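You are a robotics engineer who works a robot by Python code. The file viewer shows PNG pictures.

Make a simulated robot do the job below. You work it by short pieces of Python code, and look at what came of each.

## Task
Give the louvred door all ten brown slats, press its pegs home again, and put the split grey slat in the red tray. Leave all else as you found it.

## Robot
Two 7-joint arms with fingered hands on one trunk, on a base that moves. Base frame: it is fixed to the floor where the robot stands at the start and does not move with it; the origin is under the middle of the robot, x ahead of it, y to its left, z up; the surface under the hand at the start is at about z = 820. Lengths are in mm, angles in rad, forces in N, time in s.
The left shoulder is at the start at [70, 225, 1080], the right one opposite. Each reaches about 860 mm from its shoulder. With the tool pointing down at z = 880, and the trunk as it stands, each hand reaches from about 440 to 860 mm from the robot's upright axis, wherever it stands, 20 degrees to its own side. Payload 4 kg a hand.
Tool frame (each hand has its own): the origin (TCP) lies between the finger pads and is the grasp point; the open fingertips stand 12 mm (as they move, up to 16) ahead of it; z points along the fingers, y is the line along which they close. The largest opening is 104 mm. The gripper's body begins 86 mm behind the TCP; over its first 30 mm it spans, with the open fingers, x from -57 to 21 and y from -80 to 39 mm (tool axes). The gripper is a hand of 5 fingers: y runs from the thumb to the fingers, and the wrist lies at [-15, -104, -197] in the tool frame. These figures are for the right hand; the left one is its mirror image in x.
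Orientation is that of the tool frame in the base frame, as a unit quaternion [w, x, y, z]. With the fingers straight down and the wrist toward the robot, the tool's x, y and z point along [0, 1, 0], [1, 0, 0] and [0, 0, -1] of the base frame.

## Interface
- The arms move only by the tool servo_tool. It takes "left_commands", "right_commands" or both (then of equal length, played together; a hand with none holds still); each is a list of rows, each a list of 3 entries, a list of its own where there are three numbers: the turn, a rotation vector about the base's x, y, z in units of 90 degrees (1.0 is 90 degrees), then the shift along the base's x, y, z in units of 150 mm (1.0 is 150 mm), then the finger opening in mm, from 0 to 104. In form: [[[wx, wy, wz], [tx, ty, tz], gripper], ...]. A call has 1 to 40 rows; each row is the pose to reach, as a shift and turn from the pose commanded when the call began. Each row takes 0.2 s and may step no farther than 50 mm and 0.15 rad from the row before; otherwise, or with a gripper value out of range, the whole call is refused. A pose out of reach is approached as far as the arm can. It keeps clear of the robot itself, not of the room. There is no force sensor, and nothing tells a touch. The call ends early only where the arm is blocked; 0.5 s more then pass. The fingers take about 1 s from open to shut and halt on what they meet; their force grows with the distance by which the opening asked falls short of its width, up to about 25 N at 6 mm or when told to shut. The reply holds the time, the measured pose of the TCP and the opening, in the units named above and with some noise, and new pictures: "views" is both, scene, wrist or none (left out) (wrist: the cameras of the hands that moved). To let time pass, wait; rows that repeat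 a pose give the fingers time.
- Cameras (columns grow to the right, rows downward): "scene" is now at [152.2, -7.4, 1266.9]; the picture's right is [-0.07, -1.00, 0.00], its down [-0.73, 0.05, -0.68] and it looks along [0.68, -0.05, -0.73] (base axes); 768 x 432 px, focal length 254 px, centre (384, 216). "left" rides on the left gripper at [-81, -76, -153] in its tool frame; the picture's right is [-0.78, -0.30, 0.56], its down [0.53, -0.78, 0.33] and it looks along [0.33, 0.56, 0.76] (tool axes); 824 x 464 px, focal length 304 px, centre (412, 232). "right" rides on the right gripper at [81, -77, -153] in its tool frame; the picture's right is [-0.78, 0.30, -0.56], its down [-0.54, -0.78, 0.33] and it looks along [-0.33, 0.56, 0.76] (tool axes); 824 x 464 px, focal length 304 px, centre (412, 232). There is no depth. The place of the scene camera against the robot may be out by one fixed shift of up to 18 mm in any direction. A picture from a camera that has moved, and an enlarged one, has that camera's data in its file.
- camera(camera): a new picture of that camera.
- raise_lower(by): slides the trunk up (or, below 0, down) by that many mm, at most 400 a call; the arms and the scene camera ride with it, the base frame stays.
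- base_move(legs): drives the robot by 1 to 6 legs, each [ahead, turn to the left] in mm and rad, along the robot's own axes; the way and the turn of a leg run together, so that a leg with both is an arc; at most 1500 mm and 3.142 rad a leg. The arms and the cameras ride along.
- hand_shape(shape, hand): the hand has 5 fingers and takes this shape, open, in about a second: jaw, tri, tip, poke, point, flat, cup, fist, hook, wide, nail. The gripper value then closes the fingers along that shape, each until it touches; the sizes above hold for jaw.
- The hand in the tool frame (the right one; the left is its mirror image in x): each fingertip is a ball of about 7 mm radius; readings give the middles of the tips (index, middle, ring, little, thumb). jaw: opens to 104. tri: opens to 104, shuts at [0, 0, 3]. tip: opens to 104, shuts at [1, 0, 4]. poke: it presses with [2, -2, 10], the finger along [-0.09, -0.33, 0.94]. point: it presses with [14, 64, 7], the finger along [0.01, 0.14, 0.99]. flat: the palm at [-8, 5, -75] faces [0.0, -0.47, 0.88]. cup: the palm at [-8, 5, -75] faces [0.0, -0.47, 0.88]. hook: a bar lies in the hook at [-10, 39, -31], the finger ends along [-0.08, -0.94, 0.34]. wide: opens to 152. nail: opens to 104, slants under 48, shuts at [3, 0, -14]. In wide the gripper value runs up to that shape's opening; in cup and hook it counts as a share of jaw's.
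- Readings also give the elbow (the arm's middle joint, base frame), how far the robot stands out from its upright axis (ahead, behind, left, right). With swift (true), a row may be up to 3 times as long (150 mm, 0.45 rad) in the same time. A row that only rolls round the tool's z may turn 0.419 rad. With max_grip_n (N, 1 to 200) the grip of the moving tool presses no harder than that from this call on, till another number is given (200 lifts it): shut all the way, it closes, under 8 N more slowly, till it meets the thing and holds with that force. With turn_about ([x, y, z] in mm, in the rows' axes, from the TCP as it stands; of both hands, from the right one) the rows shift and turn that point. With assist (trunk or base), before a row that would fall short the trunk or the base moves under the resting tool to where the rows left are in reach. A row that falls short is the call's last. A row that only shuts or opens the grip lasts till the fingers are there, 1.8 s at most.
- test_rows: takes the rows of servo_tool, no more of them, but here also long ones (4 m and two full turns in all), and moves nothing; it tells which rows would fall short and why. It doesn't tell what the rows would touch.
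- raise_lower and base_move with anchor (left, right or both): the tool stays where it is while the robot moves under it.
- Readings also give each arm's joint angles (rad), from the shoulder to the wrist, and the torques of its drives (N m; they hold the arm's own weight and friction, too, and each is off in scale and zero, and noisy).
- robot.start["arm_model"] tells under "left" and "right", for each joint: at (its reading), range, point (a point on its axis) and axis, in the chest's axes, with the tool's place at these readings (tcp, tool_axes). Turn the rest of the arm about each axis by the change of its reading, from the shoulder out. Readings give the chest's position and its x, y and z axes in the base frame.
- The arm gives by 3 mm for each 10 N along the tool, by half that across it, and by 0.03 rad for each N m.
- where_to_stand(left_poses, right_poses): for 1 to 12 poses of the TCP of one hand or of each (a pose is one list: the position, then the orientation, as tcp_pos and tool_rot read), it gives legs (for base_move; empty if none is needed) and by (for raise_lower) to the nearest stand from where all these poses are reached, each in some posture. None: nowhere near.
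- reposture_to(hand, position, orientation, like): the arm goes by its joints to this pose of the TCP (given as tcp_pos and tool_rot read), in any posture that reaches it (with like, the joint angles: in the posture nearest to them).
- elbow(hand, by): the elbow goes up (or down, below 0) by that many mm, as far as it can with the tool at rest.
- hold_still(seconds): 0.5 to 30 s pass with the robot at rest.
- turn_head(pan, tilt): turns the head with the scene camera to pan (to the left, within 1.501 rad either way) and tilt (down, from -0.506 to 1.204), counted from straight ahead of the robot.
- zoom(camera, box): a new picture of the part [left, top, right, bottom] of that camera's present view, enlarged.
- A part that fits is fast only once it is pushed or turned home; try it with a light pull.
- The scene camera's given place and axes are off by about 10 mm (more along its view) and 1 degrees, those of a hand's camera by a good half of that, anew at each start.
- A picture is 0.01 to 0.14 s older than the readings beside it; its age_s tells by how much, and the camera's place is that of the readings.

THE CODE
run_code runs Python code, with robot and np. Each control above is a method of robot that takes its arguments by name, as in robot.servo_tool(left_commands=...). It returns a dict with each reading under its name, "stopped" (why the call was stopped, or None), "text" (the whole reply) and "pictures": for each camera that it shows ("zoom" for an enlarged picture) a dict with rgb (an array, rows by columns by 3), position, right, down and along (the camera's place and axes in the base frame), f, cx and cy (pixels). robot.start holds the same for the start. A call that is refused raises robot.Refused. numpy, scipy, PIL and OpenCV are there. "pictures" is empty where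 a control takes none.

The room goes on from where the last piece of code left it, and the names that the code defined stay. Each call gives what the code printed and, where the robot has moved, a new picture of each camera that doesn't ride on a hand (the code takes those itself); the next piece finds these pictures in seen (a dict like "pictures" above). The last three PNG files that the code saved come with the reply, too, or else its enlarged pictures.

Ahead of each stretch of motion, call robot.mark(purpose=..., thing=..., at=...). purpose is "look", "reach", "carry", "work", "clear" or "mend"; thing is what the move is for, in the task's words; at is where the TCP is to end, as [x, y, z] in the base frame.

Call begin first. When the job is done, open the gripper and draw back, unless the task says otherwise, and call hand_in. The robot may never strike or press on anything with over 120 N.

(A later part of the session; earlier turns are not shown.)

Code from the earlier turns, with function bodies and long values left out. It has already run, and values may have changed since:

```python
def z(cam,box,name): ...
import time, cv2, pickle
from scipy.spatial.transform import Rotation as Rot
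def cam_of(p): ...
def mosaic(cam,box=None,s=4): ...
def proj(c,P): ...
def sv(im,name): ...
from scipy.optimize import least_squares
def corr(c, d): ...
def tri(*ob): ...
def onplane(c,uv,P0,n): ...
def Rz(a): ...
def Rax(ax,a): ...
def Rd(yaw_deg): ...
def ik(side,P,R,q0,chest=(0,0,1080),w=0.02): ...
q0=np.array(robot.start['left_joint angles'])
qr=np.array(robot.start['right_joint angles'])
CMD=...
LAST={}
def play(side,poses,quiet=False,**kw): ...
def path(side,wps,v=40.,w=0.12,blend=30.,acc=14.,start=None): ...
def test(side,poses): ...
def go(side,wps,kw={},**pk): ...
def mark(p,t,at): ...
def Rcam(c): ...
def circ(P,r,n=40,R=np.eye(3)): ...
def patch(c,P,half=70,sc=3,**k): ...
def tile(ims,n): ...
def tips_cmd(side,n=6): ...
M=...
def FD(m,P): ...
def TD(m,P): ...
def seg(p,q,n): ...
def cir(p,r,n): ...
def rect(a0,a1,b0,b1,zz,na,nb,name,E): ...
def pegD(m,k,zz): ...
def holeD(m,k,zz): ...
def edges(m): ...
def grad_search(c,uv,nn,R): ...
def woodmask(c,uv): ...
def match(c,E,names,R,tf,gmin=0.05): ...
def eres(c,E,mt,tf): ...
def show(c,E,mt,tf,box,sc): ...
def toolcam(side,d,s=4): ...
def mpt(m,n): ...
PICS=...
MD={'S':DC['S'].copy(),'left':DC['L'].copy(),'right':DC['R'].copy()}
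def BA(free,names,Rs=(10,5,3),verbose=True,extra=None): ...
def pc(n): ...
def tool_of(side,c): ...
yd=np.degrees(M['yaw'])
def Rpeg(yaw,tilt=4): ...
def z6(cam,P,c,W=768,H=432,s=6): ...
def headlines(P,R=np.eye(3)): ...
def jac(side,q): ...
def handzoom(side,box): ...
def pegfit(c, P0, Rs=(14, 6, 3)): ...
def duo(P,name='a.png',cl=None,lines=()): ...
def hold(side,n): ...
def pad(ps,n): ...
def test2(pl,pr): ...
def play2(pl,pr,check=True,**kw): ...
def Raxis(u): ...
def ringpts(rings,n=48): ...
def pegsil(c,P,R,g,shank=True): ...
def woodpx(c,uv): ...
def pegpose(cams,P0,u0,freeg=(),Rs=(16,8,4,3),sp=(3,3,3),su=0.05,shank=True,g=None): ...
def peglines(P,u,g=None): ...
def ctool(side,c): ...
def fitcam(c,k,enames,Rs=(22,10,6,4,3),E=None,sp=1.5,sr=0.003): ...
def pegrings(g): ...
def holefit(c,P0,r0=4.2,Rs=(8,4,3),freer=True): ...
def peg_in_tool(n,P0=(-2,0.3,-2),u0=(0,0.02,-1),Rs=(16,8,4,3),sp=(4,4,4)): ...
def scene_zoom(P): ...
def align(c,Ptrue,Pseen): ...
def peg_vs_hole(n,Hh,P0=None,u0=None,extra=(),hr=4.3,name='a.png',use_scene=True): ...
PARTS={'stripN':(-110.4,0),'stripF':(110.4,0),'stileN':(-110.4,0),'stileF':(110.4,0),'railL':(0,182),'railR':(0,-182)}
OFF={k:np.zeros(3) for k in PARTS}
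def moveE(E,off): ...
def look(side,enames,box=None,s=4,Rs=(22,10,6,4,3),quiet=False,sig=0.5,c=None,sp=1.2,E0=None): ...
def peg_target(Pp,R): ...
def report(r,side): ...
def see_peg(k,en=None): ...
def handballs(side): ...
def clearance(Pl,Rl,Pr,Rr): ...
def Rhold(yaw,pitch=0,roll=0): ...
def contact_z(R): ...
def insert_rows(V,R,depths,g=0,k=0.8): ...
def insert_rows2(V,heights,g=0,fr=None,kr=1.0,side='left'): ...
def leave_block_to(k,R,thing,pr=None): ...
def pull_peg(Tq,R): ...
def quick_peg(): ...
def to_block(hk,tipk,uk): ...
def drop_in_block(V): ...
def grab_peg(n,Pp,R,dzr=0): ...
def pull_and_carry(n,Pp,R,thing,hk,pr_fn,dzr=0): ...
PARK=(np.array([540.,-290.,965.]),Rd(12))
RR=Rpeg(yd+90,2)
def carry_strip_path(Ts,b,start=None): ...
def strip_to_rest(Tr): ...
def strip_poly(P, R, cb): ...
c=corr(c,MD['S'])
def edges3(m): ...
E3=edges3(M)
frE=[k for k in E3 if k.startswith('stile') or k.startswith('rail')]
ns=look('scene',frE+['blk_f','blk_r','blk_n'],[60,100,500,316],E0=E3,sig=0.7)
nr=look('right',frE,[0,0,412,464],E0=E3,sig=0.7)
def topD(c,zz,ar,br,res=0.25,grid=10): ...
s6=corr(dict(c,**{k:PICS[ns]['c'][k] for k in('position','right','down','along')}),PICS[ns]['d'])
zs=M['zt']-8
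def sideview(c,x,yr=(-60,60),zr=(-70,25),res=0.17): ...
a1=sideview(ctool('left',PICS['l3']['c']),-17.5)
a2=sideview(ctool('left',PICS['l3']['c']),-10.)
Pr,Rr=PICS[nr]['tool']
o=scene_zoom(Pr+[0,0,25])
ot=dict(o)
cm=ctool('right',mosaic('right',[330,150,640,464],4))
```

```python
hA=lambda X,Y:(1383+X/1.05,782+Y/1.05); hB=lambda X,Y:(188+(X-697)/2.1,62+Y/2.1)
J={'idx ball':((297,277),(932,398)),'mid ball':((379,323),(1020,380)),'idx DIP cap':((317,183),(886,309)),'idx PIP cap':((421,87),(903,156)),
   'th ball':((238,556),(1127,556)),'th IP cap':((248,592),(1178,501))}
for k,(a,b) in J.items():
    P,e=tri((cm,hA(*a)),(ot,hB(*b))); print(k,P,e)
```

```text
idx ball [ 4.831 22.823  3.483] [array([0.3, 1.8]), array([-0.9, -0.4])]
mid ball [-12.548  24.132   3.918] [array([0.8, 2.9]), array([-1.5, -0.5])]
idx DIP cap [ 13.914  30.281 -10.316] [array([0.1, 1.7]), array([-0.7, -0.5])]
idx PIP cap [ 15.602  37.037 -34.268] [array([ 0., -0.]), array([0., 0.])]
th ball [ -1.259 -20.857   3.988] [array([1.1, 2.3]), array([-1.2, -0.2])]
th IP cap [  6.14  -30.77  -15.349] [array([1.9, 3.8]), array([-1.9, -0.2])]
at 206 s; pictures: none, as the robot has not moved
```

```python
def finger2d(gap,phif=None,phit=None):
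    yf=gap/2+7; phif=np.radians(phif or 28.5+(22.8-yf)*0.78); phit=np.radians(phit or 30+(21.5-yf)*1.0)
    C=[]  # (y,z,r,tag)
    for sg,ph,zb,rb,Ld,rj,ph2,L2,r2,tag in ((1,phif,3.7,6.5,15.7,7.3,phif-np.radians(13),25,8.3,'f'),(-1,phit,2.3,7.3,21.7,8.5,phit-np.radians(22),30,10,'t')):
        b=np.array([sg*yf,zb]); al=np.array([-sg*np.sin(ph),np.cos(ph)]); do=np.array([sg*np.cos(ph),np.sin(ph)])
        C.append((*b,rb,tag+'b'))
        for t in np.linspace(0.2,1,5): C.append((*(b-al*Ld*t),rb,tag))
        for t in np.linspace(-7,4.5,6): C.append((*(b+al*t+do*(rb+1.2)),0.7,tag+'n'))
        j=b-al*Ld; C.append((*j,rj,tag)); al2=np.array([-sg*np.sin(ph2),np.cos(ph2)])
        for t in np.linspace(0.2,1,5): C.append((*(j-al2*L2*t),rj-0.3+(r2-rj)*t,tag))
    return C
def to_bz(C,tau,tcp):
    t=np.radians(tau); ey=np.array([-np.cos(t),-np.sin(t)]); ez=np.array([np.sin(t),-np.cos(t)])
    return np.array([tcp+c[0]*ey+c[1]*ez for c in C]),np.array([c[2] for c in C]),[c[3] for c in C]
es=np.array([-1,1])/np.sqrt(2); en_=np.array([1,1])/np.sqrt(2)
def dslat(P,corner,w=29,th=5):
    s=(P-corner)@es; n=(P-corner)@en_; ds=np.maximum(s,-w-s); dn=np.maximum(n,-th-n)
    return np.hypot(np.maximum(ds,0),np.maximum(dn,0))+np.minimum(np.maximum(ds,dn),0)
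C8=np.array([0.,0.]); C9=np.array([-29.07,0]); C7=np.array([29.07,0])
from scipy.optimize import brentq
for tau in (0,5,10,15,20,25,30):
    out=[]
    for sf in (3,1.5,0,-1.5,-3,-5):
        nf=-5-np.sqrt(6.5**2-max(sf,0)**2); fb=sf*es+nf*en_
        def place(g):
            C=finger2d(g); P,r,tg=to_bz(C,tau,np.zeros(2)); return P+fb-P[0],r,tg
        def f(g):
            P,r,tg=place(g); i=tg.index('tb'); return (P[i]@en_)-r[i]
        g=brentq(f,0,30); P,r,tg=place(g); F=np.array([t[0]=='f' for t in tg])
        out.append('sf%4.1f g%4.1f st%5.1f c9 %4.1f c7 %4.1f'%(sf,g,P[tg.index('tb')]@es,(dslat(P,C9)-r)[F].min(),(dslat(P,C7)-r)[~F].min()))
    print(tau,' | '.join(out[::1]))
```

```text
0 sf 3.0 g10.1 st-13.1 c9  0.8 c7 -0.2 | sf 1.5 g10.9 st-15.1 c9  0.3 c7 -1.0 | sf 0.0 g11.2 st-16.8 c9  0.1 c7 -2.6 | sf-1.5 g11.2 st-18.3 c9  0.1 c7 -4.1 | sf-3.0 g11.2 st-19.8 c9  0.1 c7 -5.6 | sf-5.0 g11.2 st-21.8 c9  0.1 c7 -7.6
5 sf 3.0 g 8.4 st-10.3 c9  1.2 c7  2.3 | sf 1.5 g 9.1 st-12.3 c9  0.6 c7  0.4 | sf 0.0 g 9.4 st-13.9 c9  0.4 c7 -0.8 | sf-1.5 g 9.4 st-15.4 c9  0.4 c7 -0.8 | sf-3.0 g 9.4 st-16.9 c9  0.4 c7 -2.2 | sf-5.0 g 9.4 st-18.9 c9  0.6 c7 -4.2
10 sf 3.0 g 7.1 st -7.9 c9  1.0 c7  5.0 | sf 1.5 g 7.8 st -9.8 c9  0.5 c7  3.3 | sf 0.0 g 8.0 st-11.5 c9  0.3 c7  1.9 | sf-1.5 g 8.0 st-13.0 c9  0.3 c7  0.4 | sf-3.0 g 8.0 st-14.5 c9  0.3 c7 -1.1 | sf-5.0 g 8.0 st-16.5 c9  0.3 c7 -1.3
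15 sf 3.0 g 6.1 st -5.8 c9  0.2 c7  7.4 | sf 1.5 g 6.7 st -7.6 c9 -0.3 c7  5.8 | sf 0.0 g 6.9 st -9.2 c9 -0.5 c7  4.2 | sf-1.5 g 6.9 st-10.7 c9 -0.5 c7  2.8 | sf-3.0 g 6.9 st-12.2 c9 -0.5 c7  1.4 | sf-5.0 g 6.9 st-14.2 c9 -0.5 c7 -0.1
20 sf 3.0 g 5.3 st -3.9 c9 -1.2 c7  9.4 | sf 1.5 g 5.9 st -5.6 c9 -1.7 c7  7.8 | sf 0.0 g 6.1 st -7.2 c9 -1.9 c7  6.3 | sf-1.5 g 6.1 st -8.7 c9 -1.9 c7  5.0 | sf-3.0 g 6.1 st-10.2 c9 -1.9 c7  3.7 | sf-5.0 g 6.1 st-12.2 c9 -2.1 c7  1.8
25 sf 3.0 g 4.7 st -2.1 c9 -2.6 c7 11.0 | sf 1.5 g 5.3 st -3.8 c9 -3.4 c7  9.5 | sf 0.0 g 5.5 st -5.4 c9 -3.7 c7  8.1 | sf-1.5 g 5.5 st -6.9 c9 -3.7 c7  6.8 | sf-3.0 g 5.5 st -8.4 c9 -4.1 c7  5.5 | sf-5.0 g 5.5 st-10.4 c9 -4.4 c7  3.7
30 sf 3.0 g 4.3 st -0.4 c9 -4.3 c7 12.2 | sf 1.5 g 4.9 st -2.0 c9 -5.3 c7 10.9 | sf 0.0 g 5.1 st -3.6 c9 -5.4 c7  9.5 | sf-1.5 g 5.1 st -5.1 c9 -5.4 c7  8.3 | sf-3.0 g 5.1 st -6.6 c9 -6.4 c7  7.1 | sf-5.0 g 5.1 st -8.6 c9 -6.6 c7  5.3
at 206 s; pictures: none, as the robot has not moved
```

```python
def Rslot(tau): return Rax(FD(M,[1,0,0])-FD(M,[0,0,0]),np.radians(tau))@Rd(np.degrees(M['yaw'])-90)
ql_now=np.array(LAST['left_joint angles'])
ch=(130,0,1080)
for k,(P,R) in {'grey':(FD(M,[-20,-80,853]),Rslot(15)),'tray45':(FD(M,[135,492,845]),Rslot(45)),'tray55':(FD(M,[135,492,845]),Rslot(58)),'A':([846,195,843],Rd(-5)),'B':([890,140,843],Rd(-3)),'s1':(FD(M,[0,110,870]),Rslot(35)),'s4':(FD(M,[0,22,870]),Rslot(35))}.items():
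    q,e,mg=ik('left',P,R,q0,ch); print(k,'%.1f %.2f j%d'%(e,mg.min(),mg.argmin()+1),np.round(q,2))
for k,(P,R) in {'C':([565,-482,843],Rd(-117)),'Cup':([565,-482,900],Rd(-117)),'s8':(FD(M,[0,-95,870]),Rslot(35))}.items():
    q,e,mg=ik('right',P,R,qr,ch); print(k,'%.1f %.2f j%d'%(e,mg.min(),mg.argmin()+1),np.round(q,2))
Hg=FD(M,[-20,-100,905])-[130,0,0]; P0=CMD['left'][0].copy()
mid=P0*.5+Hg*.5; mid[2]=925
ps=path('left',[(P0+[0,0,42],RR,52,16),(mid,Rd(yd+3),30),(Hg,Rslot(15),13)],v=42,w=0.14,blend=25); print(len(ps),test('left',ps)[:200])
print(min(clearance(p[0],p[1],*CMD['right'][:2]) for p in ps))
```

```text
grey 0.0 0.66 j4 [ 1.49  0.35 -1.52  1.85  1.6  -1.24 -0.23]
tray45 0.0 0.46 j6 [ 1.49  0.68 -1.43  0.67  1.32 -1.55 -1.73]
tray55 0.0 0.47 j6 [ 1.46  0.71 -1.49  0.86  1.14 -1.53 -1.54]
A 0.0 0.73 j6 [ 1.12  0.46 -0.85  1.24  0.72 -1.28  0.45]
B 0.0 0.67 j2 [ 1.28  0.27 -1.02  0.92  0.76 -1.17  0.5 ]
s1 0.0 0.56 j6 [ 1.72  0.64 -1.72  1.89  1.68 -1.45 -0.48]
s4 0.0 0.58 j6 [ 1.72  0.4  -1.72  1.81  1.7  -1.42 -0.32]
C 0.0 0.11 j6 [ 1.85  1.2  -2.05  1.79 -1.85  1.9  -0.56]
Cup 0.0 0.02 j6 [ 2.06  1.19 -2.13  1.8  -1.77  1.99 -0.6 ]
s8 0.0 0.47 j4 [ 1.82  0.54 -1.81  2.05 -1.43  1.41  0.04]
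28 every row is in reach
left fingertips at the last pose, as now bent (base frame): [[392.0, -83.0, 893.0], [409.0, -86.0, 892.0], [429.0, -65.0, 961.0], [439.0, -67.0, 967.0], [410.0, -21.0, 911.0]]
126.01519431505173
at 206 s; pictures: scene
```

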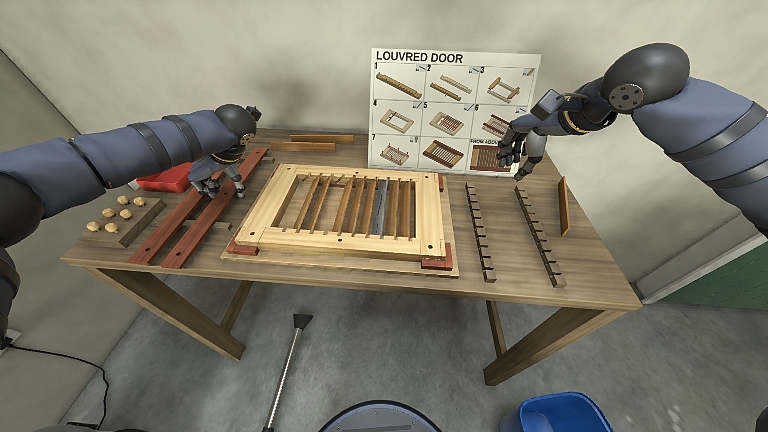

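```python
mark('reach','split grey slat',FD(M,[-20,-80,853]))
r=play('left',ps)
def sync_after_base(r,before):
    # the commanded poses ride with the base
    (x0,y0,h0),(x1,y1,h1)=before,r['robot x, y, heading']; Rb=Rz(h1-h0)
    for s in('left','right'):
        CMD[s][0]=Rb@(CMD[s][0]-[x0,y0,0])+[x1,y1,0]; CMD[s][1]=Rb@CMD[s][1]
    LAST.update(r)
b0=r['robot x, y, heading']
r=robot.base_move(legs=[[130,0]]); print(r['stopped'],b0,r['robot x, y, heading'],r['chest position'],r['chest axes'])
sync_after_base(r,b0); report(r,'left'); report(r,'right')
for s in('left','right'): print(s,((tips_cmd(s)-CMD[s][0])@CMD[s][1]-np.array(r[s+'_fingertips'])).mean(0))
```

```text
t=211.6 left [404.4 -53.9 906.5] err [-0.3  0.2  1.5] [-0.004 -0.001 -0.001] gap 11.7 tq [14.29, 0.71, 6.63, -0.71] margin 0.70 j2 
None [0.0, 1.2, -0.003] [132.9, -1.0, 0.0] [130.6, 0.4, 1077.8] [[1.0, 0.0001, 0.0005], [-0.0001, 1.0, 0.0001], [-0.0005, -0.0001, 1.0]]
t=213.5 left [536.  -54.  907.6] err [-1.8  1.1  2.6] [-0.004 -0.001 -0.004] gap 12.3 tq [14.9, -0.01, 6.58, -0.86] margin 0.70 j2 
t=213.5 right [ 669.6 -291.8  964.9] err [-4.2 -1.2 -0.1] [ 0.002 -0.001  0.001] gap 28.6 tq [11.11, 2.93, 5.54, 0.15] margin 0.39 j7 
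left [-1.822 -1.442 -1.03 ]
right [ 1.084 -1.94   0.203]
at 214 s; pictures: scene
```

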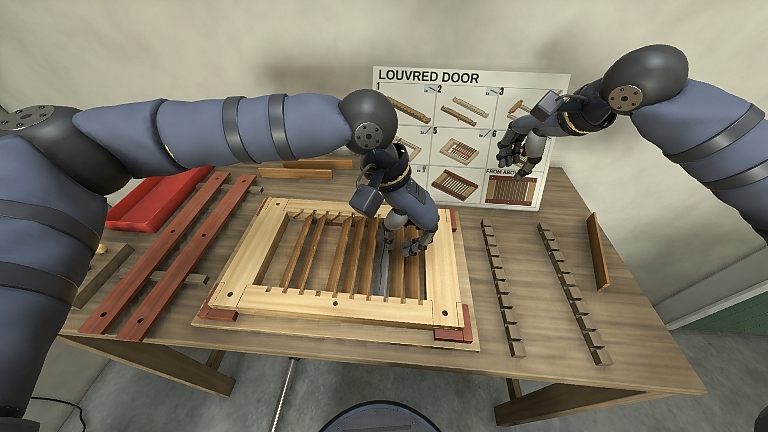

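```python
CMD['left'][0]=Hg+[131,0,0]; CMD['left'][1]=Rslot(15); CMD['right'][0]=PARK[0]+[131,0,0]; CMD['right'][1]=PARK[1]
for s in('left','right'):
    d=(tips_cmd(s)-CMD[s][0]-np.array(r[s+'_fingertips'])@CMD[s][1].T).mean(0); print(s,d); CMD[s][0]=CMD[s][0]+d*[1,1,0]
def edges3(m):
    E=edges(m); ai=m['W']-m['w']; zs=m['zt']-m['ts']; o={}
    for s,S in((1,'F'),(-1,'N')):
        o['stile'+S+'_o']=seg((s*m['W'],-155,zs),(s*m['W'],155,zs),40)
        P=np.array([[s*ai,m['sb0']-m['sp']*i+d,zs] for i in range(10) for d in (4,9,14)]); o['stile'+S+'_i']=(P,np.tile([0,1.,0],(len(P),1)))
        P=np.array([[s*(ai+d),m['sb0']-m['sp']*i,zs] for i in range(10) for d in (3,7)]); o['stile'+S+'_lip']=(P,np.tile([1.,0,0],(len(P),1)))
        P=np.array([[s*m['se'],m['sb0']-m['sp']*i-d,zs] for i in range(10) for d in (5,6.5)]); o['stile'+S+'_end']=(P,np.tile([0,1.,0],(len(P),1)))
        o['stile'+S+'_hM']=cir((s*m['pa'],0,zs),m['hs'],16)
        for t,T in((1,'L'),(-1,'R')): o['rail'+T+'_h'+S]=cir((s*m['pa'],t*m['pb'],m['zr']),m['hs2'],16)
    for k in E:
        if k.startswith('rail') or k.startswith('blk') or k.startswith('hole'): o[k]=E[k]
    return o
M.update(sb0=124.3,sp=29.07,se=100.3)
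E3=edges3(M); frE=[k for k in E3 if (k.startswith('stile') or k.startswith('rail'))]; frE1=[k for k in frE if not k.endswith(('lip','end'))]
def look2(side,box,en=None,sig=0.4,sp=1.5,s=4,quiet=False):
    n=look(side,frE1,box,s=s,E0=E3,sig=sig,sp=sp,quiet=True); c=PICS[n]['c']; k=PICS[n]['k']
    return refine(n,en or frE,sig,sp,quiet)
def refine(n,en,sig=0.4,sp=1.5,quiet=False,Rs=(4,3,3)):
    p=PICS[n]; c=p['c']; k=p['k']; E={m:E3[m] for m in en}; tf=lambda P:FD(M,P); ps=sorted({m.split('_')[0] for m in en}&set(PARTS))
    xp=np.concatenate([MD[k]]+[OFF[q] for q in ps]); x=np.concatenate([p['d']]+[p['off'].get(q,OFF[q]) for q in ps]); sg0=np.r_[[sp]*3,[0.0025]*3,[sig]*(3*len(ps))]
    un=lambda x:dict(zip(ps,x[6:].reshape(-1,3)))
    for R in Rs:
        mt=match(corr(c,x[:6]),moveE(E,un(x)),en,R,tf)
        def f(x):
            e=eres(corr(c,x[:6]),moveE(E,un(x)),mt,tf); return np.r_[np.sign(e)*np.sqrt(np.log1p(e**2))*0.6,(x-xp)/sg0]
        x=least_squares(f,x,x_scale=sg0).x
    p.update(d=x[:6],mt=mt,off=un(x),E=moveE(E,un(x))); e=eres(pc(n),p['E'],mt,tf)
    if not quiet: print(n,'d-md',np.round(x[:6]-MD[k],3),'n',len(e),'inl',(abs(e)<1).sum(),{q:np.round(v,1).tolist() for q,v in un(x).items()})
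    if k!='S':
        Pt,Rt=tool_of(k,pc(n)); p['tool']=(Pt,Rt); p['cmd']=(CMD[k][0].copy(),CMD[k][1].copy())
        if not quiet: print('   tool',Pt,'-cmd',Pt-CMD[k][0],Rot.from_matrix(Rt@CMD[k][1].T).as_rotvec())
    return n
ns=look2('scene',[192,108,576,360]); n=look2('left',[206,0,824,464]); nr=look2('right',[0,0,412,464])
sv(show(pc(n),PICS[n]['E'],PICS[n]['mt'],lambda P:FD(M,P),[824,0,3296,1856],0.45),'a.png')
```

```text
left [0.438 0.418 1.368]
right [ 0.682  0.121 -0.203]
s34 d-md [-0.72  -0.568  1.058  0.     0.001 -0.001] n 357 inl 328 {'railL': [0.2, 0.1, -0.1], 'railR': [0.0, -0.1, 0.3], 'stileF': [-0.1, 0.1, 0.0], 'stileN': [-0.2, -0.1, -0.2]}
l35 d-md [-0.208  0.937  0.73  -0.001  0.     0.   ] n 174 inl 146 {'railL': [-0.0, -0.0, 0.0], 'railR': [-0.0, 0.0, 0.3], 'stileF': [-0.1, -0.0, -0.0], 'stileN': [0.1, -0.1, -0.4]}
   tool [536.842 -53.338 906.391] -cmd [0.685 0.362 1.391] [-0.003 -0.001 -0.004]
r36 d-md [-0.65  -1.251  0.912  0.001  0.001  0.001] n 105 inl 96 {'railL': [0.0, -0.0, 0.0], 'railR': [0.1, 0.1, 0.1], 'stileF': [-0.1, -0.2, -0.1], 'stileN': [0.0, 0.0, 0.0]}
   tool [ 671.311 -289.815  963.893] -cmd [-0.371  0.065 -1.107] [-0.001 -0.003  0.004]
at 214 s; pictures: scene, a.png
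```

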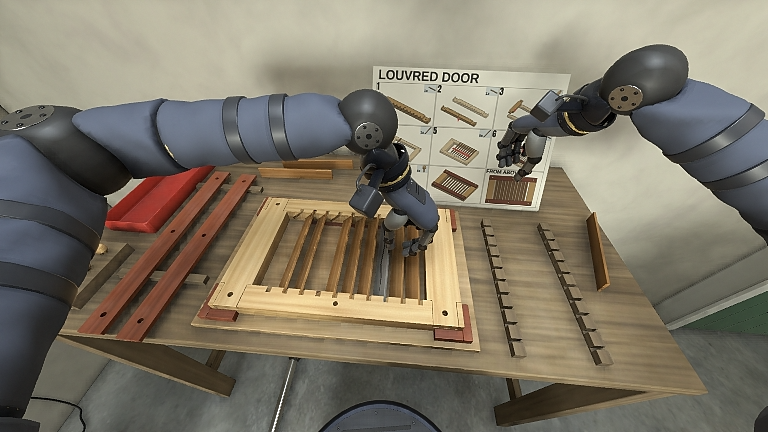

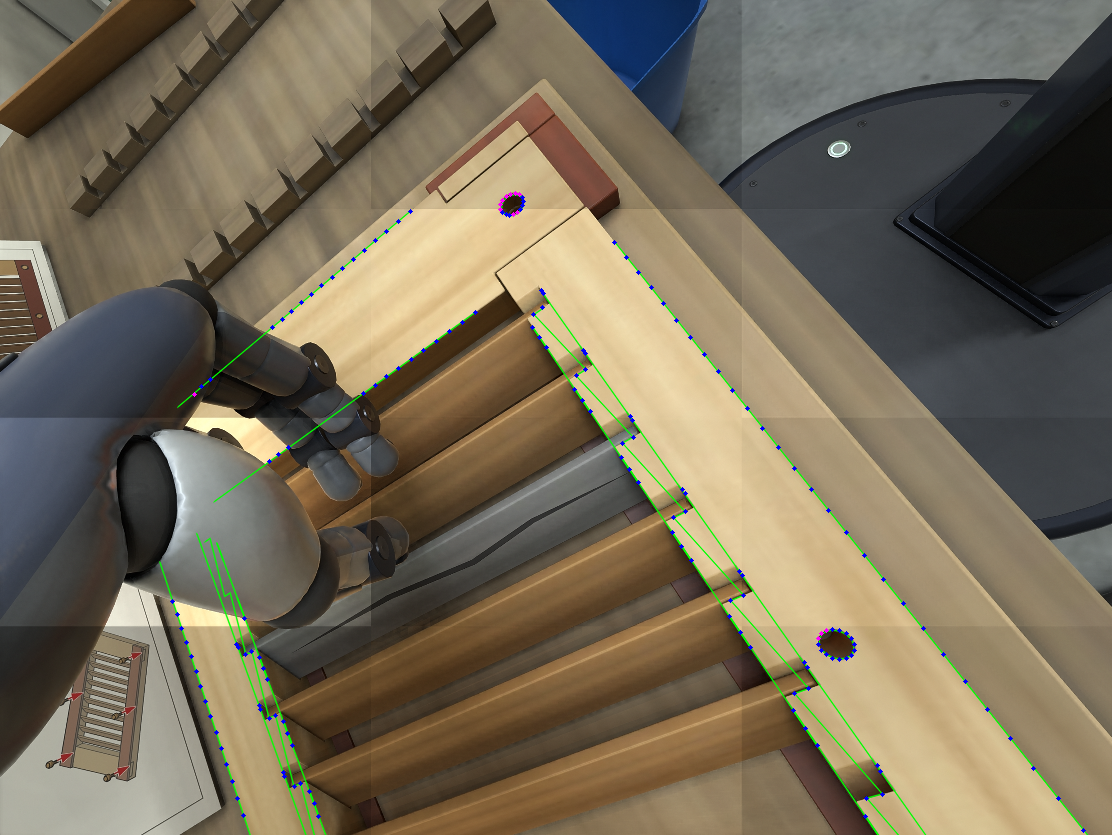

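```python
Pt,Rt=PICS[n]['tool']; f=np.array(LAST['left_fingertips']); print(f[[0,1,4]]); tp=f[[0,1,4]]@Rt.T+Pt
print(proj(pc(nr),tp),proj(pc(ns),tp))
mid=tp.mean(0)+[0,0,4]; o=z6('scene',mid,pc(ns))
ims=[patch(pc(n),mid,190,1.3,pts=tp),patch(o,mid,123,2,pts=tp)]
if proj(pc(nr),mid)[0]>60: ims.append(patch(pc(nr),mid,190,1.3,pts=tp))
sv(tile(ims,3),'a.png'); print(proj(pc(n),mid)-190,proj(o,mid)-123,proj(pc(nr),mid)-190)
A=[];B=[]
for m in ('l11','l16','l17','l18','l19','l20','l21','l22','l23','l24','l25','l26','l29','l31','l35'):
    P_,R_=PICS[m]['tool']; A.append(np.c_[R_,np.eye(3)]); B.append(P_-PICS[m]['cmd'][0])
A=np.concatenate(A);B=np.concatenate(B); s=np.linalg.lstsq(np.r_[A,np.eye(6)*0.3],np.r_[B,np.zeros(6)],rcond=None)[0]; print(s,np.std(B-A@s))
```

```text
[[ -7.7  14.6   3.6]
 [  9.8  13.9   3.3]
 [  0.  -13.5   3.6]]
[[-1381.093   921.635]
 [ -993.489   813.746]
 [-1607.387   581.917]] [[1622.22  1010.319]
 [1622.091  977.453]
 [1562.261  981.611]]
[1438.057  903.217] [261.11   92.904] [-1564.51    565.982]
[-1.38  -0.533 -1.143  1.278  1.    -0.867] 0.7727517597226395
at 214 s; pictures: a.png
```

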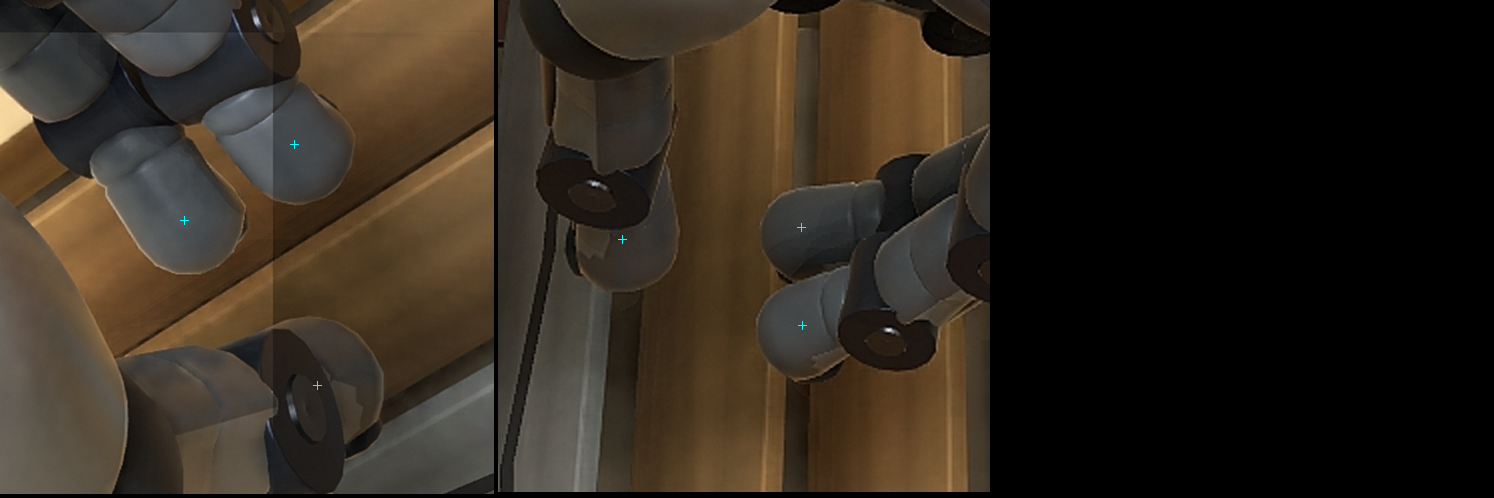

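```python
def SN(corner,a,s,n_):
    bz=np.asarray(corner)+s*es+n_*en_; return FD(M,[a,bz[0],bz[1]])
C8=np.array([-80.2,857.3]); AG=-18.
off=PICS[n]['tool'][0]-CMD['left'][0]; roff=Rot.from_matrix(PICS[n]['tool'][1]@CMD['left'][1].T).as_rotvec()
def Rs_(tau): return Rot.from_rotvec(-roff*0.7).as_matrix()@Rslot(tau)
FB=np.array([0.6,12.2,3.5])
def at_finger(s,n_,tau,g): R=Rs_(tau); return (SN(C8,AG,s,n_)-Rslot(tau)@FB-off*0.8,R,g)
print(TD(M,at_finger(-2,-12.3,15,9.5)[0]))
ps=[at_finger(*x,15,9.5) for x in ((36,8),(27,-2),(18,-8.5),(11,-11.3),(6,-12.2),(2,-12.3),(-1,-12.3),(-2,-12.3))]
r=play('left',ps); f=np.array(r['left_fingertips']); print(f[[0,1,4]])
n=look2('left',[206,0,824,464]); Pt,Rt=PICS[n]['tool']
def sn_of(P,corner):
    D=TD(M,P); d=D[...,1:]-corner; return np.stack([D[...,0],d@es,d@en_],-1)
print(sn_of(f[[0,1,4]]@Rt.T+Pt,C8))
def slatlines(corner,a0=-99.3,a1=99.3,h=0):
    return [np.array([SN(corner,a,s+h,n_) for a in(a0,a1)]) for s,n_ in((0,0),(0,-5),(-29,0))]
P=SN(C8,AG,0,0); o=scene_zoom(P)
sv(tile([patch(pc(n),P,200,1.4,lines=slatlines(C8)),patch(o,P,140,2)],2),'a.png')
```

```text
[-19.102 -76.969 852.614]
t=215.6 left [536.5 -37.9 865. ] err [-2.4 -6.5 12.4] [-0.038 -0.013 -0.008] gap 10.0 tq [6.41, 3.0, -2.77, -1.36] margin 0.65 j4 
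[[ -7.3  12.2   5. ]
 [  8.7  10.1   3.2]
 [  0.  -13.3   2.6]]
l37 d-md [-0.582  0.168  0.941 -0.003  0.002  0.001] n 169 inl 123 {'railL': [0.0, 0.0, 0.0], 'railR': [-0.0, -0.1, 0.5], 'stileF': [-0.2, 0.0, -0.1], 'stileN': [0.2, 0.1, -0.4]}
   tool [537.691 -37.746 864.715] -cmd [-1.178 -6.299 12.101] [-0.036 -0.012 -0.01 ]
[[-26.621   9.555 -10.051]
 [-10.649  10.24   -7.208]
 [-19.292  -1.739  12.927]]
at 216 s; pictures: scene, a.png
```

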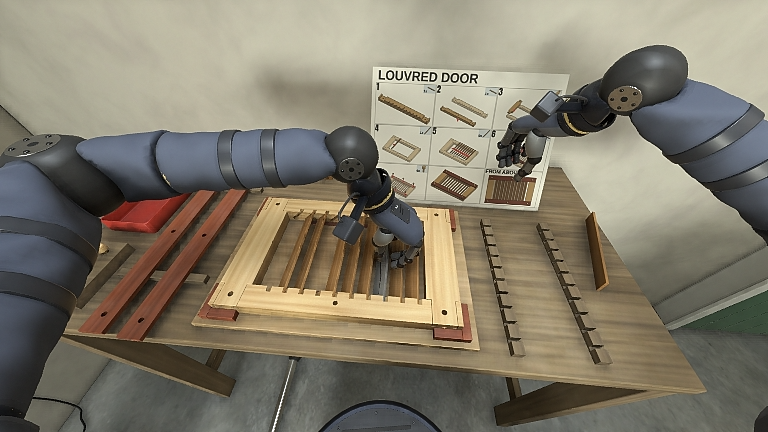

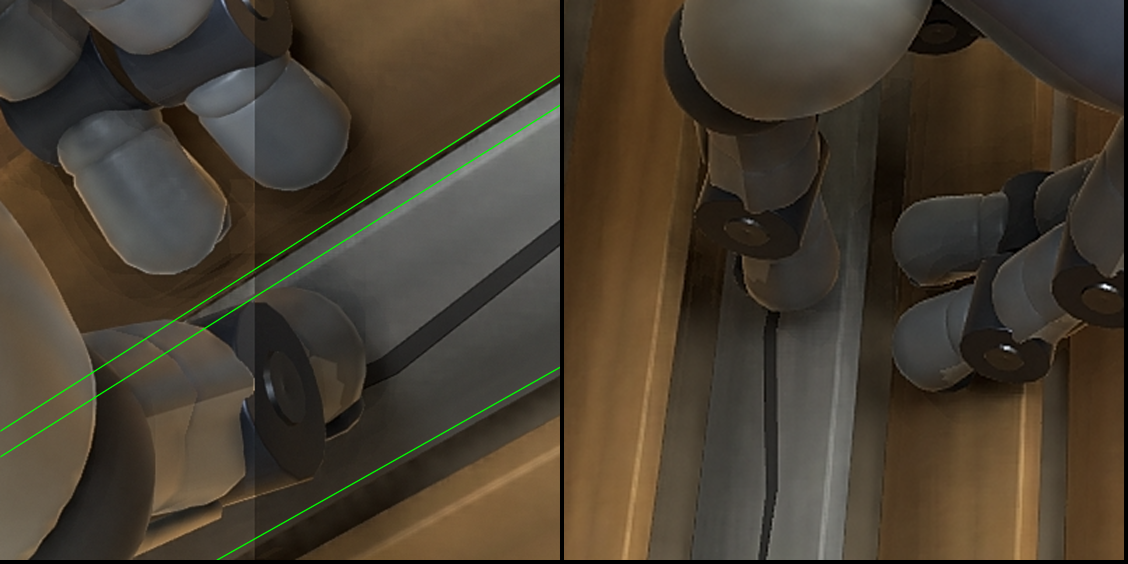

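```python
C9=C8+[-29.07,0]; C10=C8+[-58.14,0]
P=SN(C9,AG,5,5); o=scene_zoom(P)
def br(im): return np.clip((im/255.)**0.7*255,0,255).astype(np.uint8)
ln=slatlines(C9)[:1]+slatlines(C10)[:1]
sv(br(tile([patch(pc(n),P+[0,0,8],260,1.4,lines=ln),patch(o,P,130,2.8,lines=ln)],2)),'a.png')
print(proj(pc(n),P+[0,0,8])-260,proj(o,P)-130); oblk=o; nblk=n
```

```text
[1277.154  708.088] [253.728  85.9  ]
at 216 s; pictures: a.png
```

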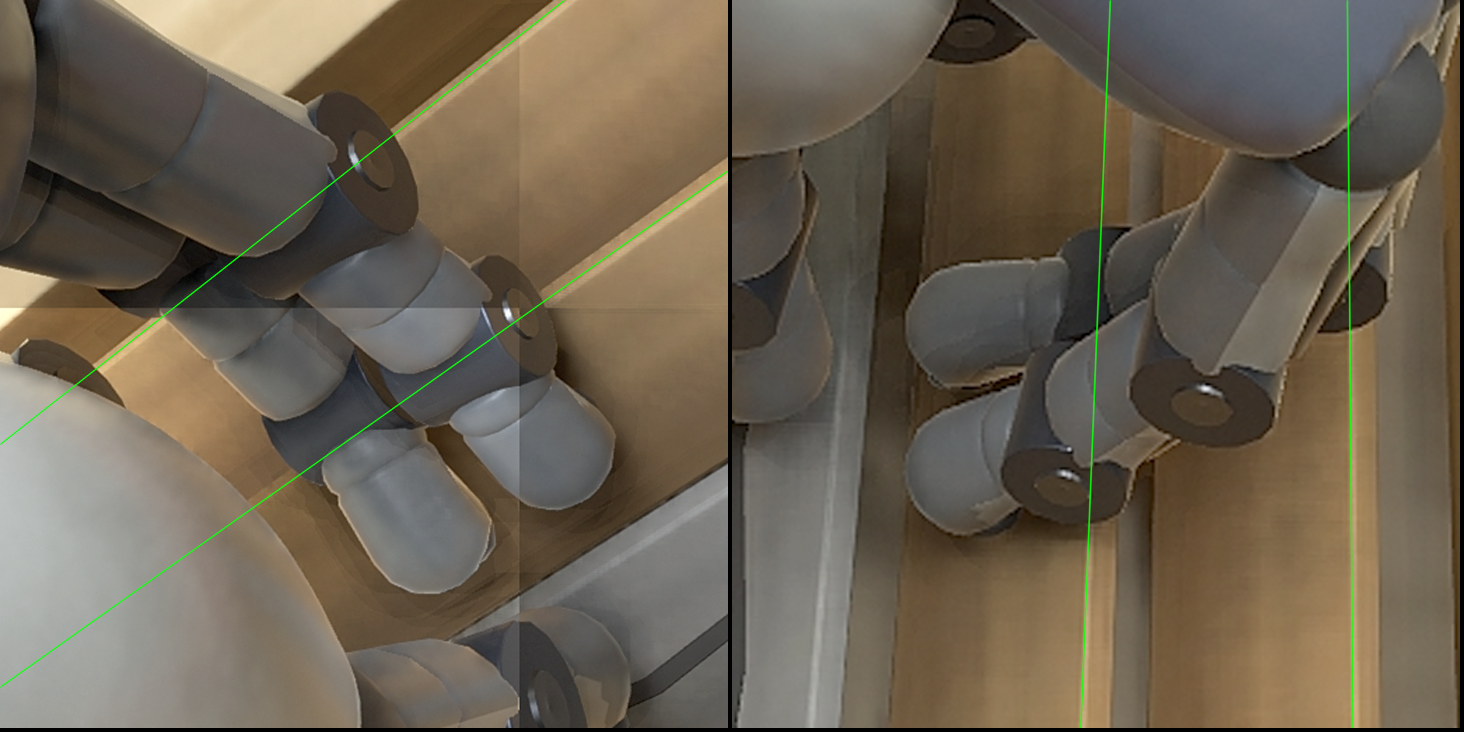

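```python
hA=lambda X,Y:(1277+X/1.4,708+Y/1.4); hB=lambda X,Y:(253+(X-732)/2.8,85+Y/2.8)
Pt,Rt=PICS[nblk]['tool']
for k,(a,b) in {'idx ball':((548,443),(968,468)),'mid ball':((425,527),(970,325)),'idx DIP cap':((520,312),(1065,485)),'idx PIP cap':((370,160),(1203,405))}.items():
    P,e=tri((pc(nblk),hA(*a)),(oblk,hB(*b))); print(k,'sn',sn_of(P,C8),'tool',Rt.T@(P-Pt),e)
for k,uv,a in (('idx DIP',hA(520,312),-35.5),('idx PIP',hA(370,160),-36.5)):
    P=onplane(pc(nblk),uv,FD(M,[a,0,0]),FD(M,[1,0,0])-FD(M,[0,0,0])); print(k,sn_of(P,C8),Rt.T@(P-Pt))
mark('mend','split grey slat',at_finger(14,-8,15,9.5)[0])
r=play('left',[at_finger(*x,15,9.5) for x in ((3,-11),(9,-9.5),(14,-8))]); f=np.array(r['left_fingertips']); print(f[[0,1,4]])
```

```text
idx ball sn [-25.973   9.099 -12.787] tool [-6.679 14.281  6.842] [array([2.7, 0.1]), array([ 0.7, -1.2])]
mid ball sn [ -8.503  10.255 -10.35 ] tool [10.825 12.771  4.883] [array([ 2.3, -0.3]), array([ 0.4, -1.1])]
idx DIP cap sn [-34.627  24.57  -12.164] tool [-15.071  21.939  -6.78 ] [array([ 1., -0.]), array([ 0.2, -0.4])]
idx PIP cap sn [-36.939  49.459  -6.276] tool [-16.933  30.074 -31.066] [array([ 2.8, -0.3]), array([ 0.5, -1.2])]
idx DIP [-35.5    25.646  -9.772] [-15.91   20.477  -8.971]
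idx PIP [-36.5    49.597  -6.539] [-16.493  30.369 -31.037]
t=216.7 left [538.  -39.5 868.6] err [0.3 0.1 1.6] [-0.009 -0.002 -0.002] gap 8.1 tq [14.5, -1.56, 6.24, -0.76] margin 0.67 j4 
[[ -7.3  12.2   5. ]
 [  8.2  13.3   4.2]
 [  0.  -13.3   2.6]]
at 217 s; pictures: scene
```

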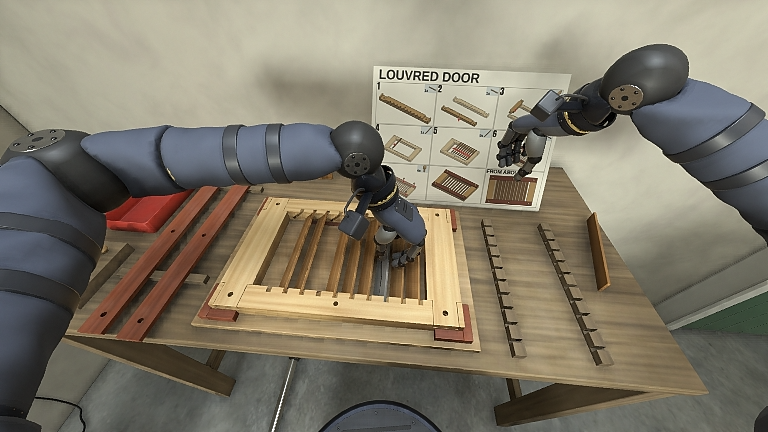

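```python
AG=0.
Pu=FD(M,[-6,-98,895]); mark('mend','split grey slat',Pu)
r=go('left',[(Pu,Rs_(13),30)],v=16)
r=robot.hand_shape(shape='tip',hand='left'); CMD['left'][2]=104; LAST.update(r); print(r['left_fingertips'])
FB=np.array([-1.0,12.2,3.7])
mark('reach','split grey slat',at_finger(-1,-12.3,13,9.5)[0])
P1=at_finger(24,-5,13,9.5); 
r=play('left',[(Pu+[0,0,0],Rs_(13),50),(Pu*.9+P1[0]*.1,Rs_(13),9.5),(Pu*.7+P1[0]*.3,Rs_(13),9.5),(Pu*.35+P1[0]*.65,Rs_(13),9.5),P1,at_finger(19,-8,13,9.5),at_finger(17,-9,13,9.5)]); f=np.array(r['left_fingertips']); print(f[[0,1,4]])
n=look2('left',[206,0,824,464]); Pt,Rt=PICS[n]['tool']; tp=f[[0,4]]@Rt.T+Pt; print(sn_of(tp,C8))
P=tp.mean(0)+[0,0,3]; o=z6('scene',P,corr(cam_of(robot.camera(camera='scene')['pictures']['scene']),PICS[ns]['d']))
ln=slatlines(C9)[:1]+slatlines(C8)[:2]
sv(br(tile([patch(pc(n),P,240,1.3,lines=ln,pts=tp),patch(o,P,130,2.4,lines=ln,pts=tp)],2)),'a.png'); print(proj(pc(n),P)-240,proj(o,P)-130)
```

```text
t=217.9 left [549.9 -55.  897.1] err [ 1.  -0.9  2.1] [-0.004 -0.003 -0.002] gap 30.7 tq [14.51, 0.57, 6.72, -0.41] margin 0.71 j2 
[[-1.5, 56.8, 3.1], [9.5, -3.9, -44.7], [24.5, -6.6, -55.0], [36.3, -7.6, -61.7], [0.3, -58.1, 1.7]]
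t=221.6 left [557.6 -45.6 868.8] err [ 0.9 -0.6  0.6] [-0.004 -0.004 -0.002] gap 9.5 tq [14.96, 0.27, 6.59, -0.08] margin 0.74 j4 
[[ -1.3  12.    4.2]
 [  9.5  -4.1 -46.5]
 [  0.4 -13.    3.1]]
l38 d-md [-1.646  0.426 -1.076 -0.002  0.001 -0.   ] n 171 inl 120 {'railL': [0.0, 0.0, 0.0], 'railR': [0.0, -0.1, 0.1], 'stileF': [-0.2, 0.1, -0.2], 'stileN': [0.1, 0.0, -0.2]}
   tool [558.393 -45.101 869.603] -cmd [ 1.669 -0.064  1.41 ] [-0.002 -0.003 -0.004]
[[ 0.858 16.809 -9.022]
 [ 2.586  4.503 12.765]]
[1408.15   880.632] [253.845  86.079]
at 222 s; pictures: scene, a.png
```

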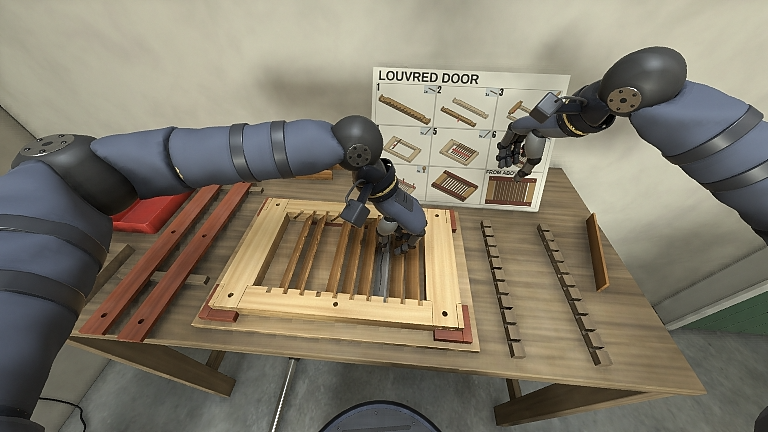

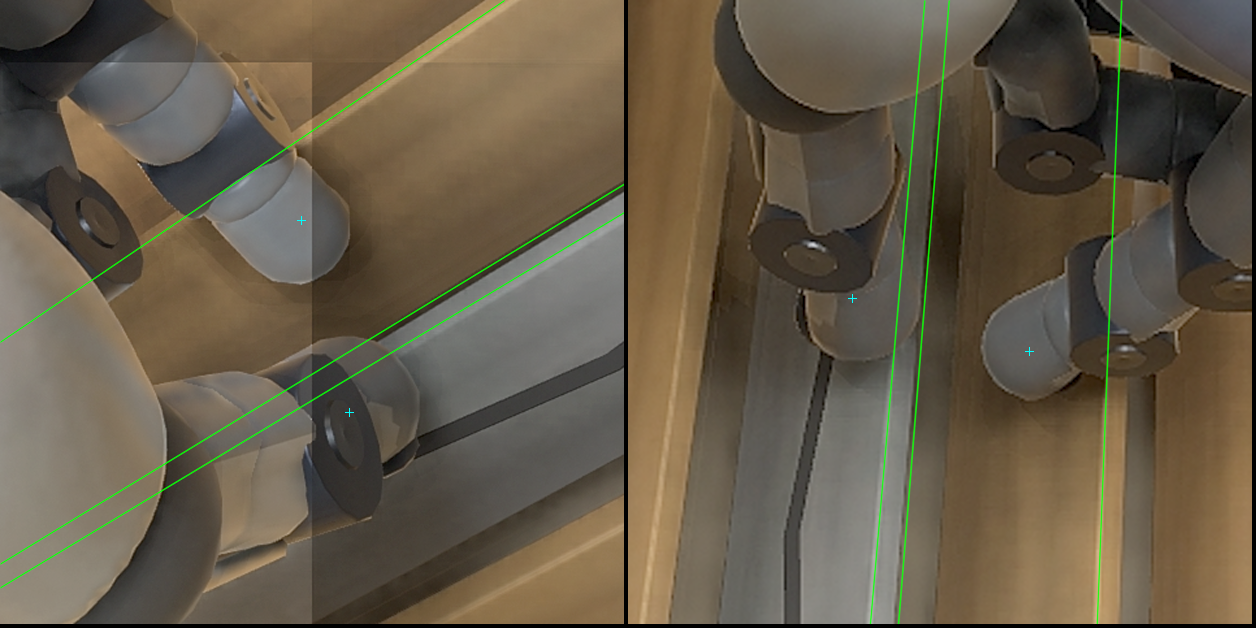

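```python
off=PICS[n]['tool'][0]-CMD['left'][0]
def at_finger(s,n_,tau,g): R=Rs_(tau); return (SN(C8,AG,s,n_)-Rslot(tau)@FB-off,R,g)
r=play('left',[at_finger(*x,13,9.5) for x in ((12,-10.3),(7.5,-11.2),(3.5,-11.8),(0.5,-12),(-1.5,-12))]); f=np.array(r['left_fingertips']); print(f[[0,4]])
def greyview(name='a.png',h=0):
    global n
    n=look2('left',[206,0,824,464],quiet=True); Pt,Rt=PICS[n]['tool']; f=np.array(LAST['left_fingertips']); tp=f[[0,4]]@Rt.T+Pt; print(sn_of(tp,C8),'tool-cmd',Pt-CMD['left'][0])
    P=tp.mean(0)+[0,0,3]; o=z6('scene',P,corr(cam_of(robot.camera(camera='scene')['pictures']['scene']),PICS[ns]['d']))
    ln=slatlines(C8,h=h)[:2]
    sv(br(tile([patch(pc(n),P,240,1.1,lines=ln,pts=tp),patch(o,P,130,2.03,lines=ln,pts=tp)],2)),name)
greyview()
```

```text
t=223.0 left [557.4 -34.3 854.5] err [ 0.2 -0.5  1.8] [-0.006 -0.002 -0.002] gap 11.2 tq [14.58, 0.18, 6.55, -0.04] margin 0.71 j4 
[[ -1.2  11.    4. ]
 [  0.4 -13.    3.1]]
[[ -1.025  -3.315 -10.991]
 [  0.606 -15.297   9.82 ]] tool-cmd [0.961 0.812 0.851]
at 223 s; pictures: scene, a.png
```

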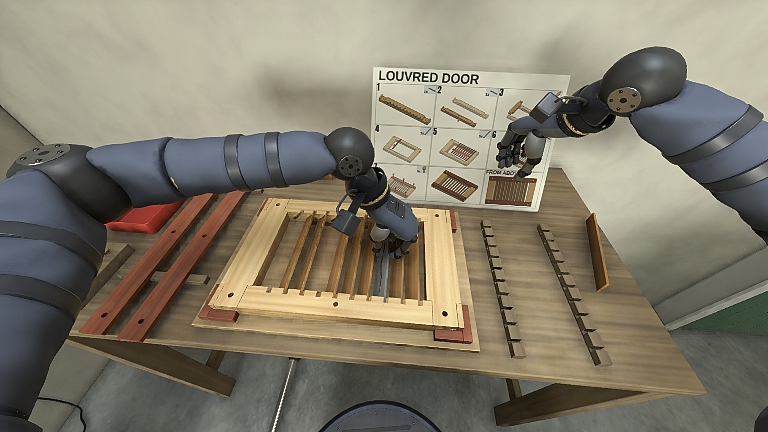

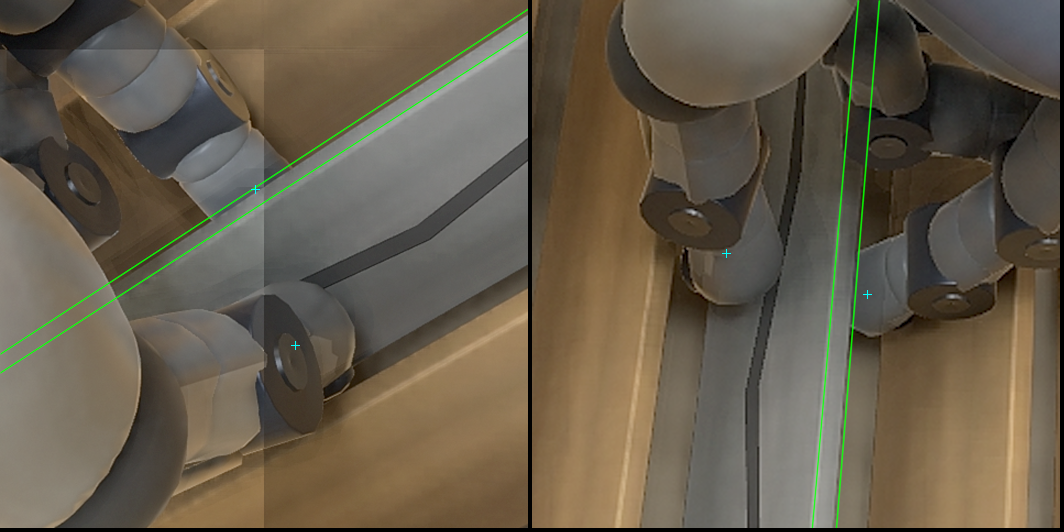

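```python
Pc,Rc,_=CMD['left']; Pc=Pc.copy()
r=play('left',[(Pc,Rc,0)]*3,max_grip_n=7); f=np.array(r['left_fingertips']); print(f[[0,4]])
GC=np.array([-0.4,0,3.5]); G0=Pc+Rc@GC   # middle of the pinch
dS=SN(C8,0,1,0)-SN(C8,0,0,0); dN=SN(C8,0,0,1)-SN(C8,0,0,0)
def lifted(h,tau,dn=0): R=Rs_(tau); return (G0+dS*h+dN*dn-R@GC,R,0)
mark('carry','split grey slat',FD(M,[160,500,845]))
r=play('left',[lifted(*x) for x in ((2,13),(5,13.5),(9,14.5),(13,16),(16,18))]); f=np.array(r['left_fingertips']); print(f[[0,4]])
greyview(h=16)
```

```text
t=224.5 left [557.5 -33.8 854.2] err [0.3 0.  1.5] [-0.002 -0.003  0.   ] gap 4.2 tq [15.36, -1.2, 7.35, -0.22] margin 0.71 j4 
[[ -1.5   6.7   3.7]
 [  0.1 -10.2   1.9]]
t=226.0 left [555.9 -45.7 865.7] err [ 0.4 -0.4  1.8] [-0.004  0.002 -0.002] gap 4.1 tq [15.11, -0.85, 7.03, -1.21] margin 0.68 j2 
[[ -1.5   6.7   3.7]
 [  0.1 -10.2   1.9]]
[[-1.614 10.457 -7.698]
 [ 0.069  4.369  8.161]] tool-cmd [0.658 0.454 0.903]
at 226 s; pictures: scene, a.png
```

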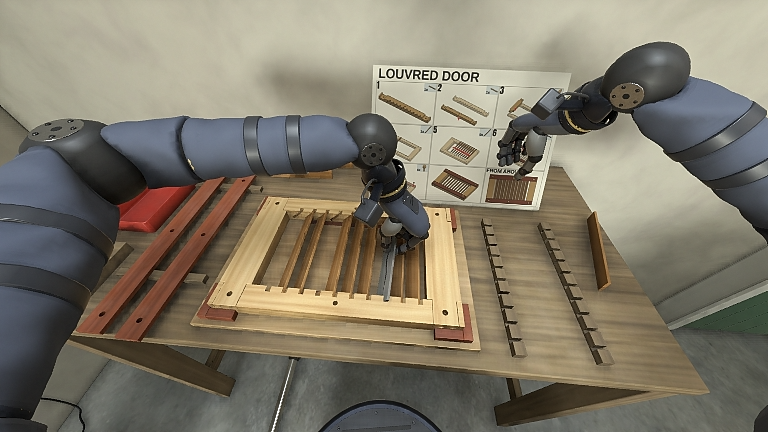

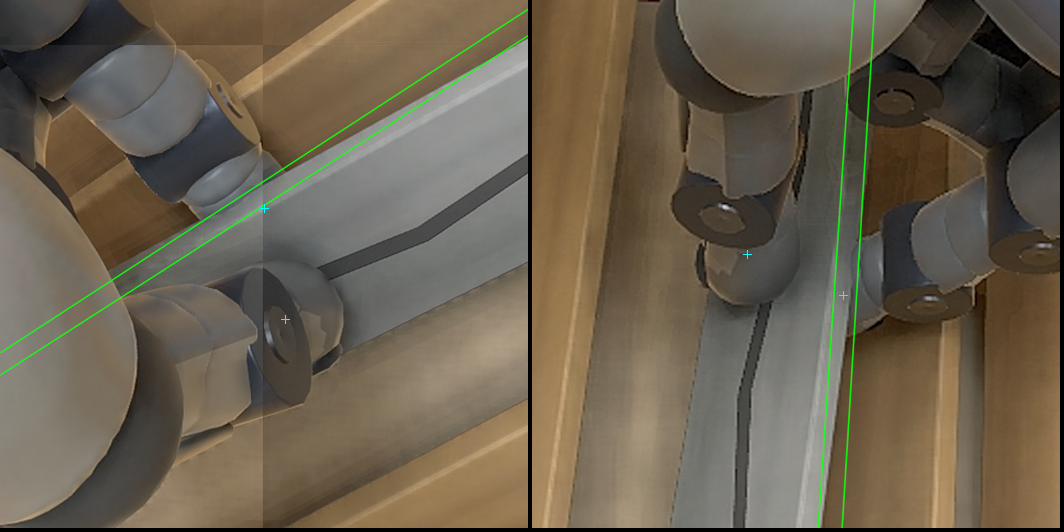

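```python
cs_=corr(cam_of(robot.camera(camera='scene')['pictures']['scene']),PICS[ns]['d'])
ims=[]
for a in (-95,95):
    P=SN(C8,a,2,0); o=z6('scene',P,cs_); ims.append(patch(o,P,110,2,lines=slatlines(C8,h=16)))
P=SN(C8,-92,2,0); ims.append(patch(pc(n),P,220,1,lines=slatlines(C8,h=16)))
sv(br(tile(ims,3)),'a.png')
```

```text
at 226 s; pictures: a.png
```

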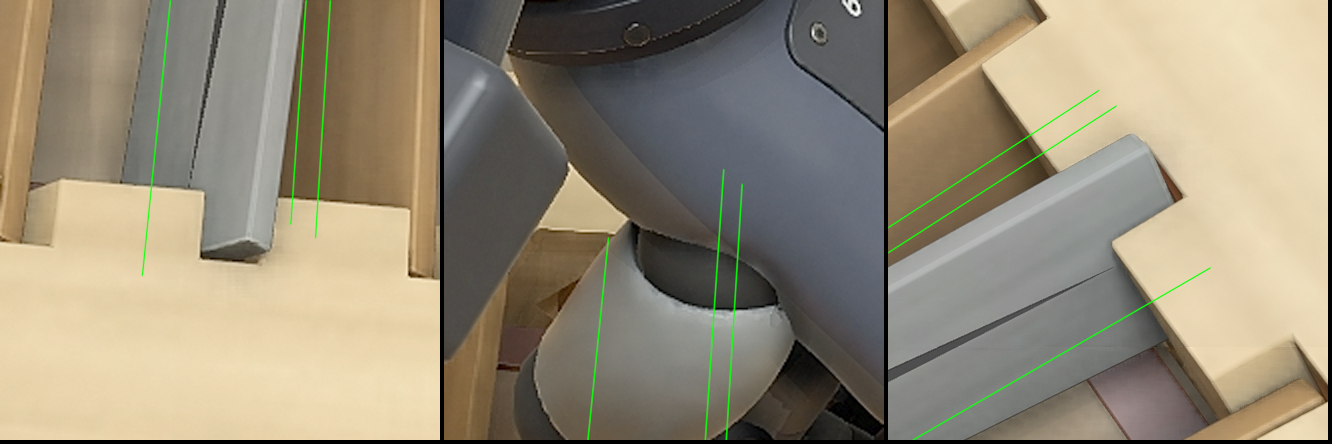

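```python
r=play('left',[lifted(*x) for x in ((18,23,-1),(21,29,-1.7),(25,35,-2),(29,40,-2),(34,43,-2),(39,44,-2))]); f=np.array(r['left_fingertips']); print(f[[0,4]])
p=robot.camera(camera='left')['pictures']['left']; sv(np.asarray(p['rgb']).astype(np.uint8),'a.png')
z('scene',[320,190,470,320],'b.png');
```

```text
t=227.6 left [552.7 -64.7 879.3] err [-0.1 -0.5  1.3] [-0.006  0.003 -0.002] gap 3.2 tq [15.49, 1.47, 6.4, -1.5] margin 0.33 j2 
[[-0.8  6.   3.5]
 [-1.3 -9.7  2.3]]
b.png (432, 768, 3) {'position': array([ 283.8,   -7.5, 1266.1]), 'right': array([-0.071, -0.997, -0.   ]), 'down': array([-0.73 ,  0.052, -0.682]), 'along': array([ 0.68 , -0.049, -0.732]), 'f': 842.8, 'cx': 347.4, 'cy': 86.4, 'age_s': 0.094}
at 228 s; pictures: scene, a.png, b.png
```

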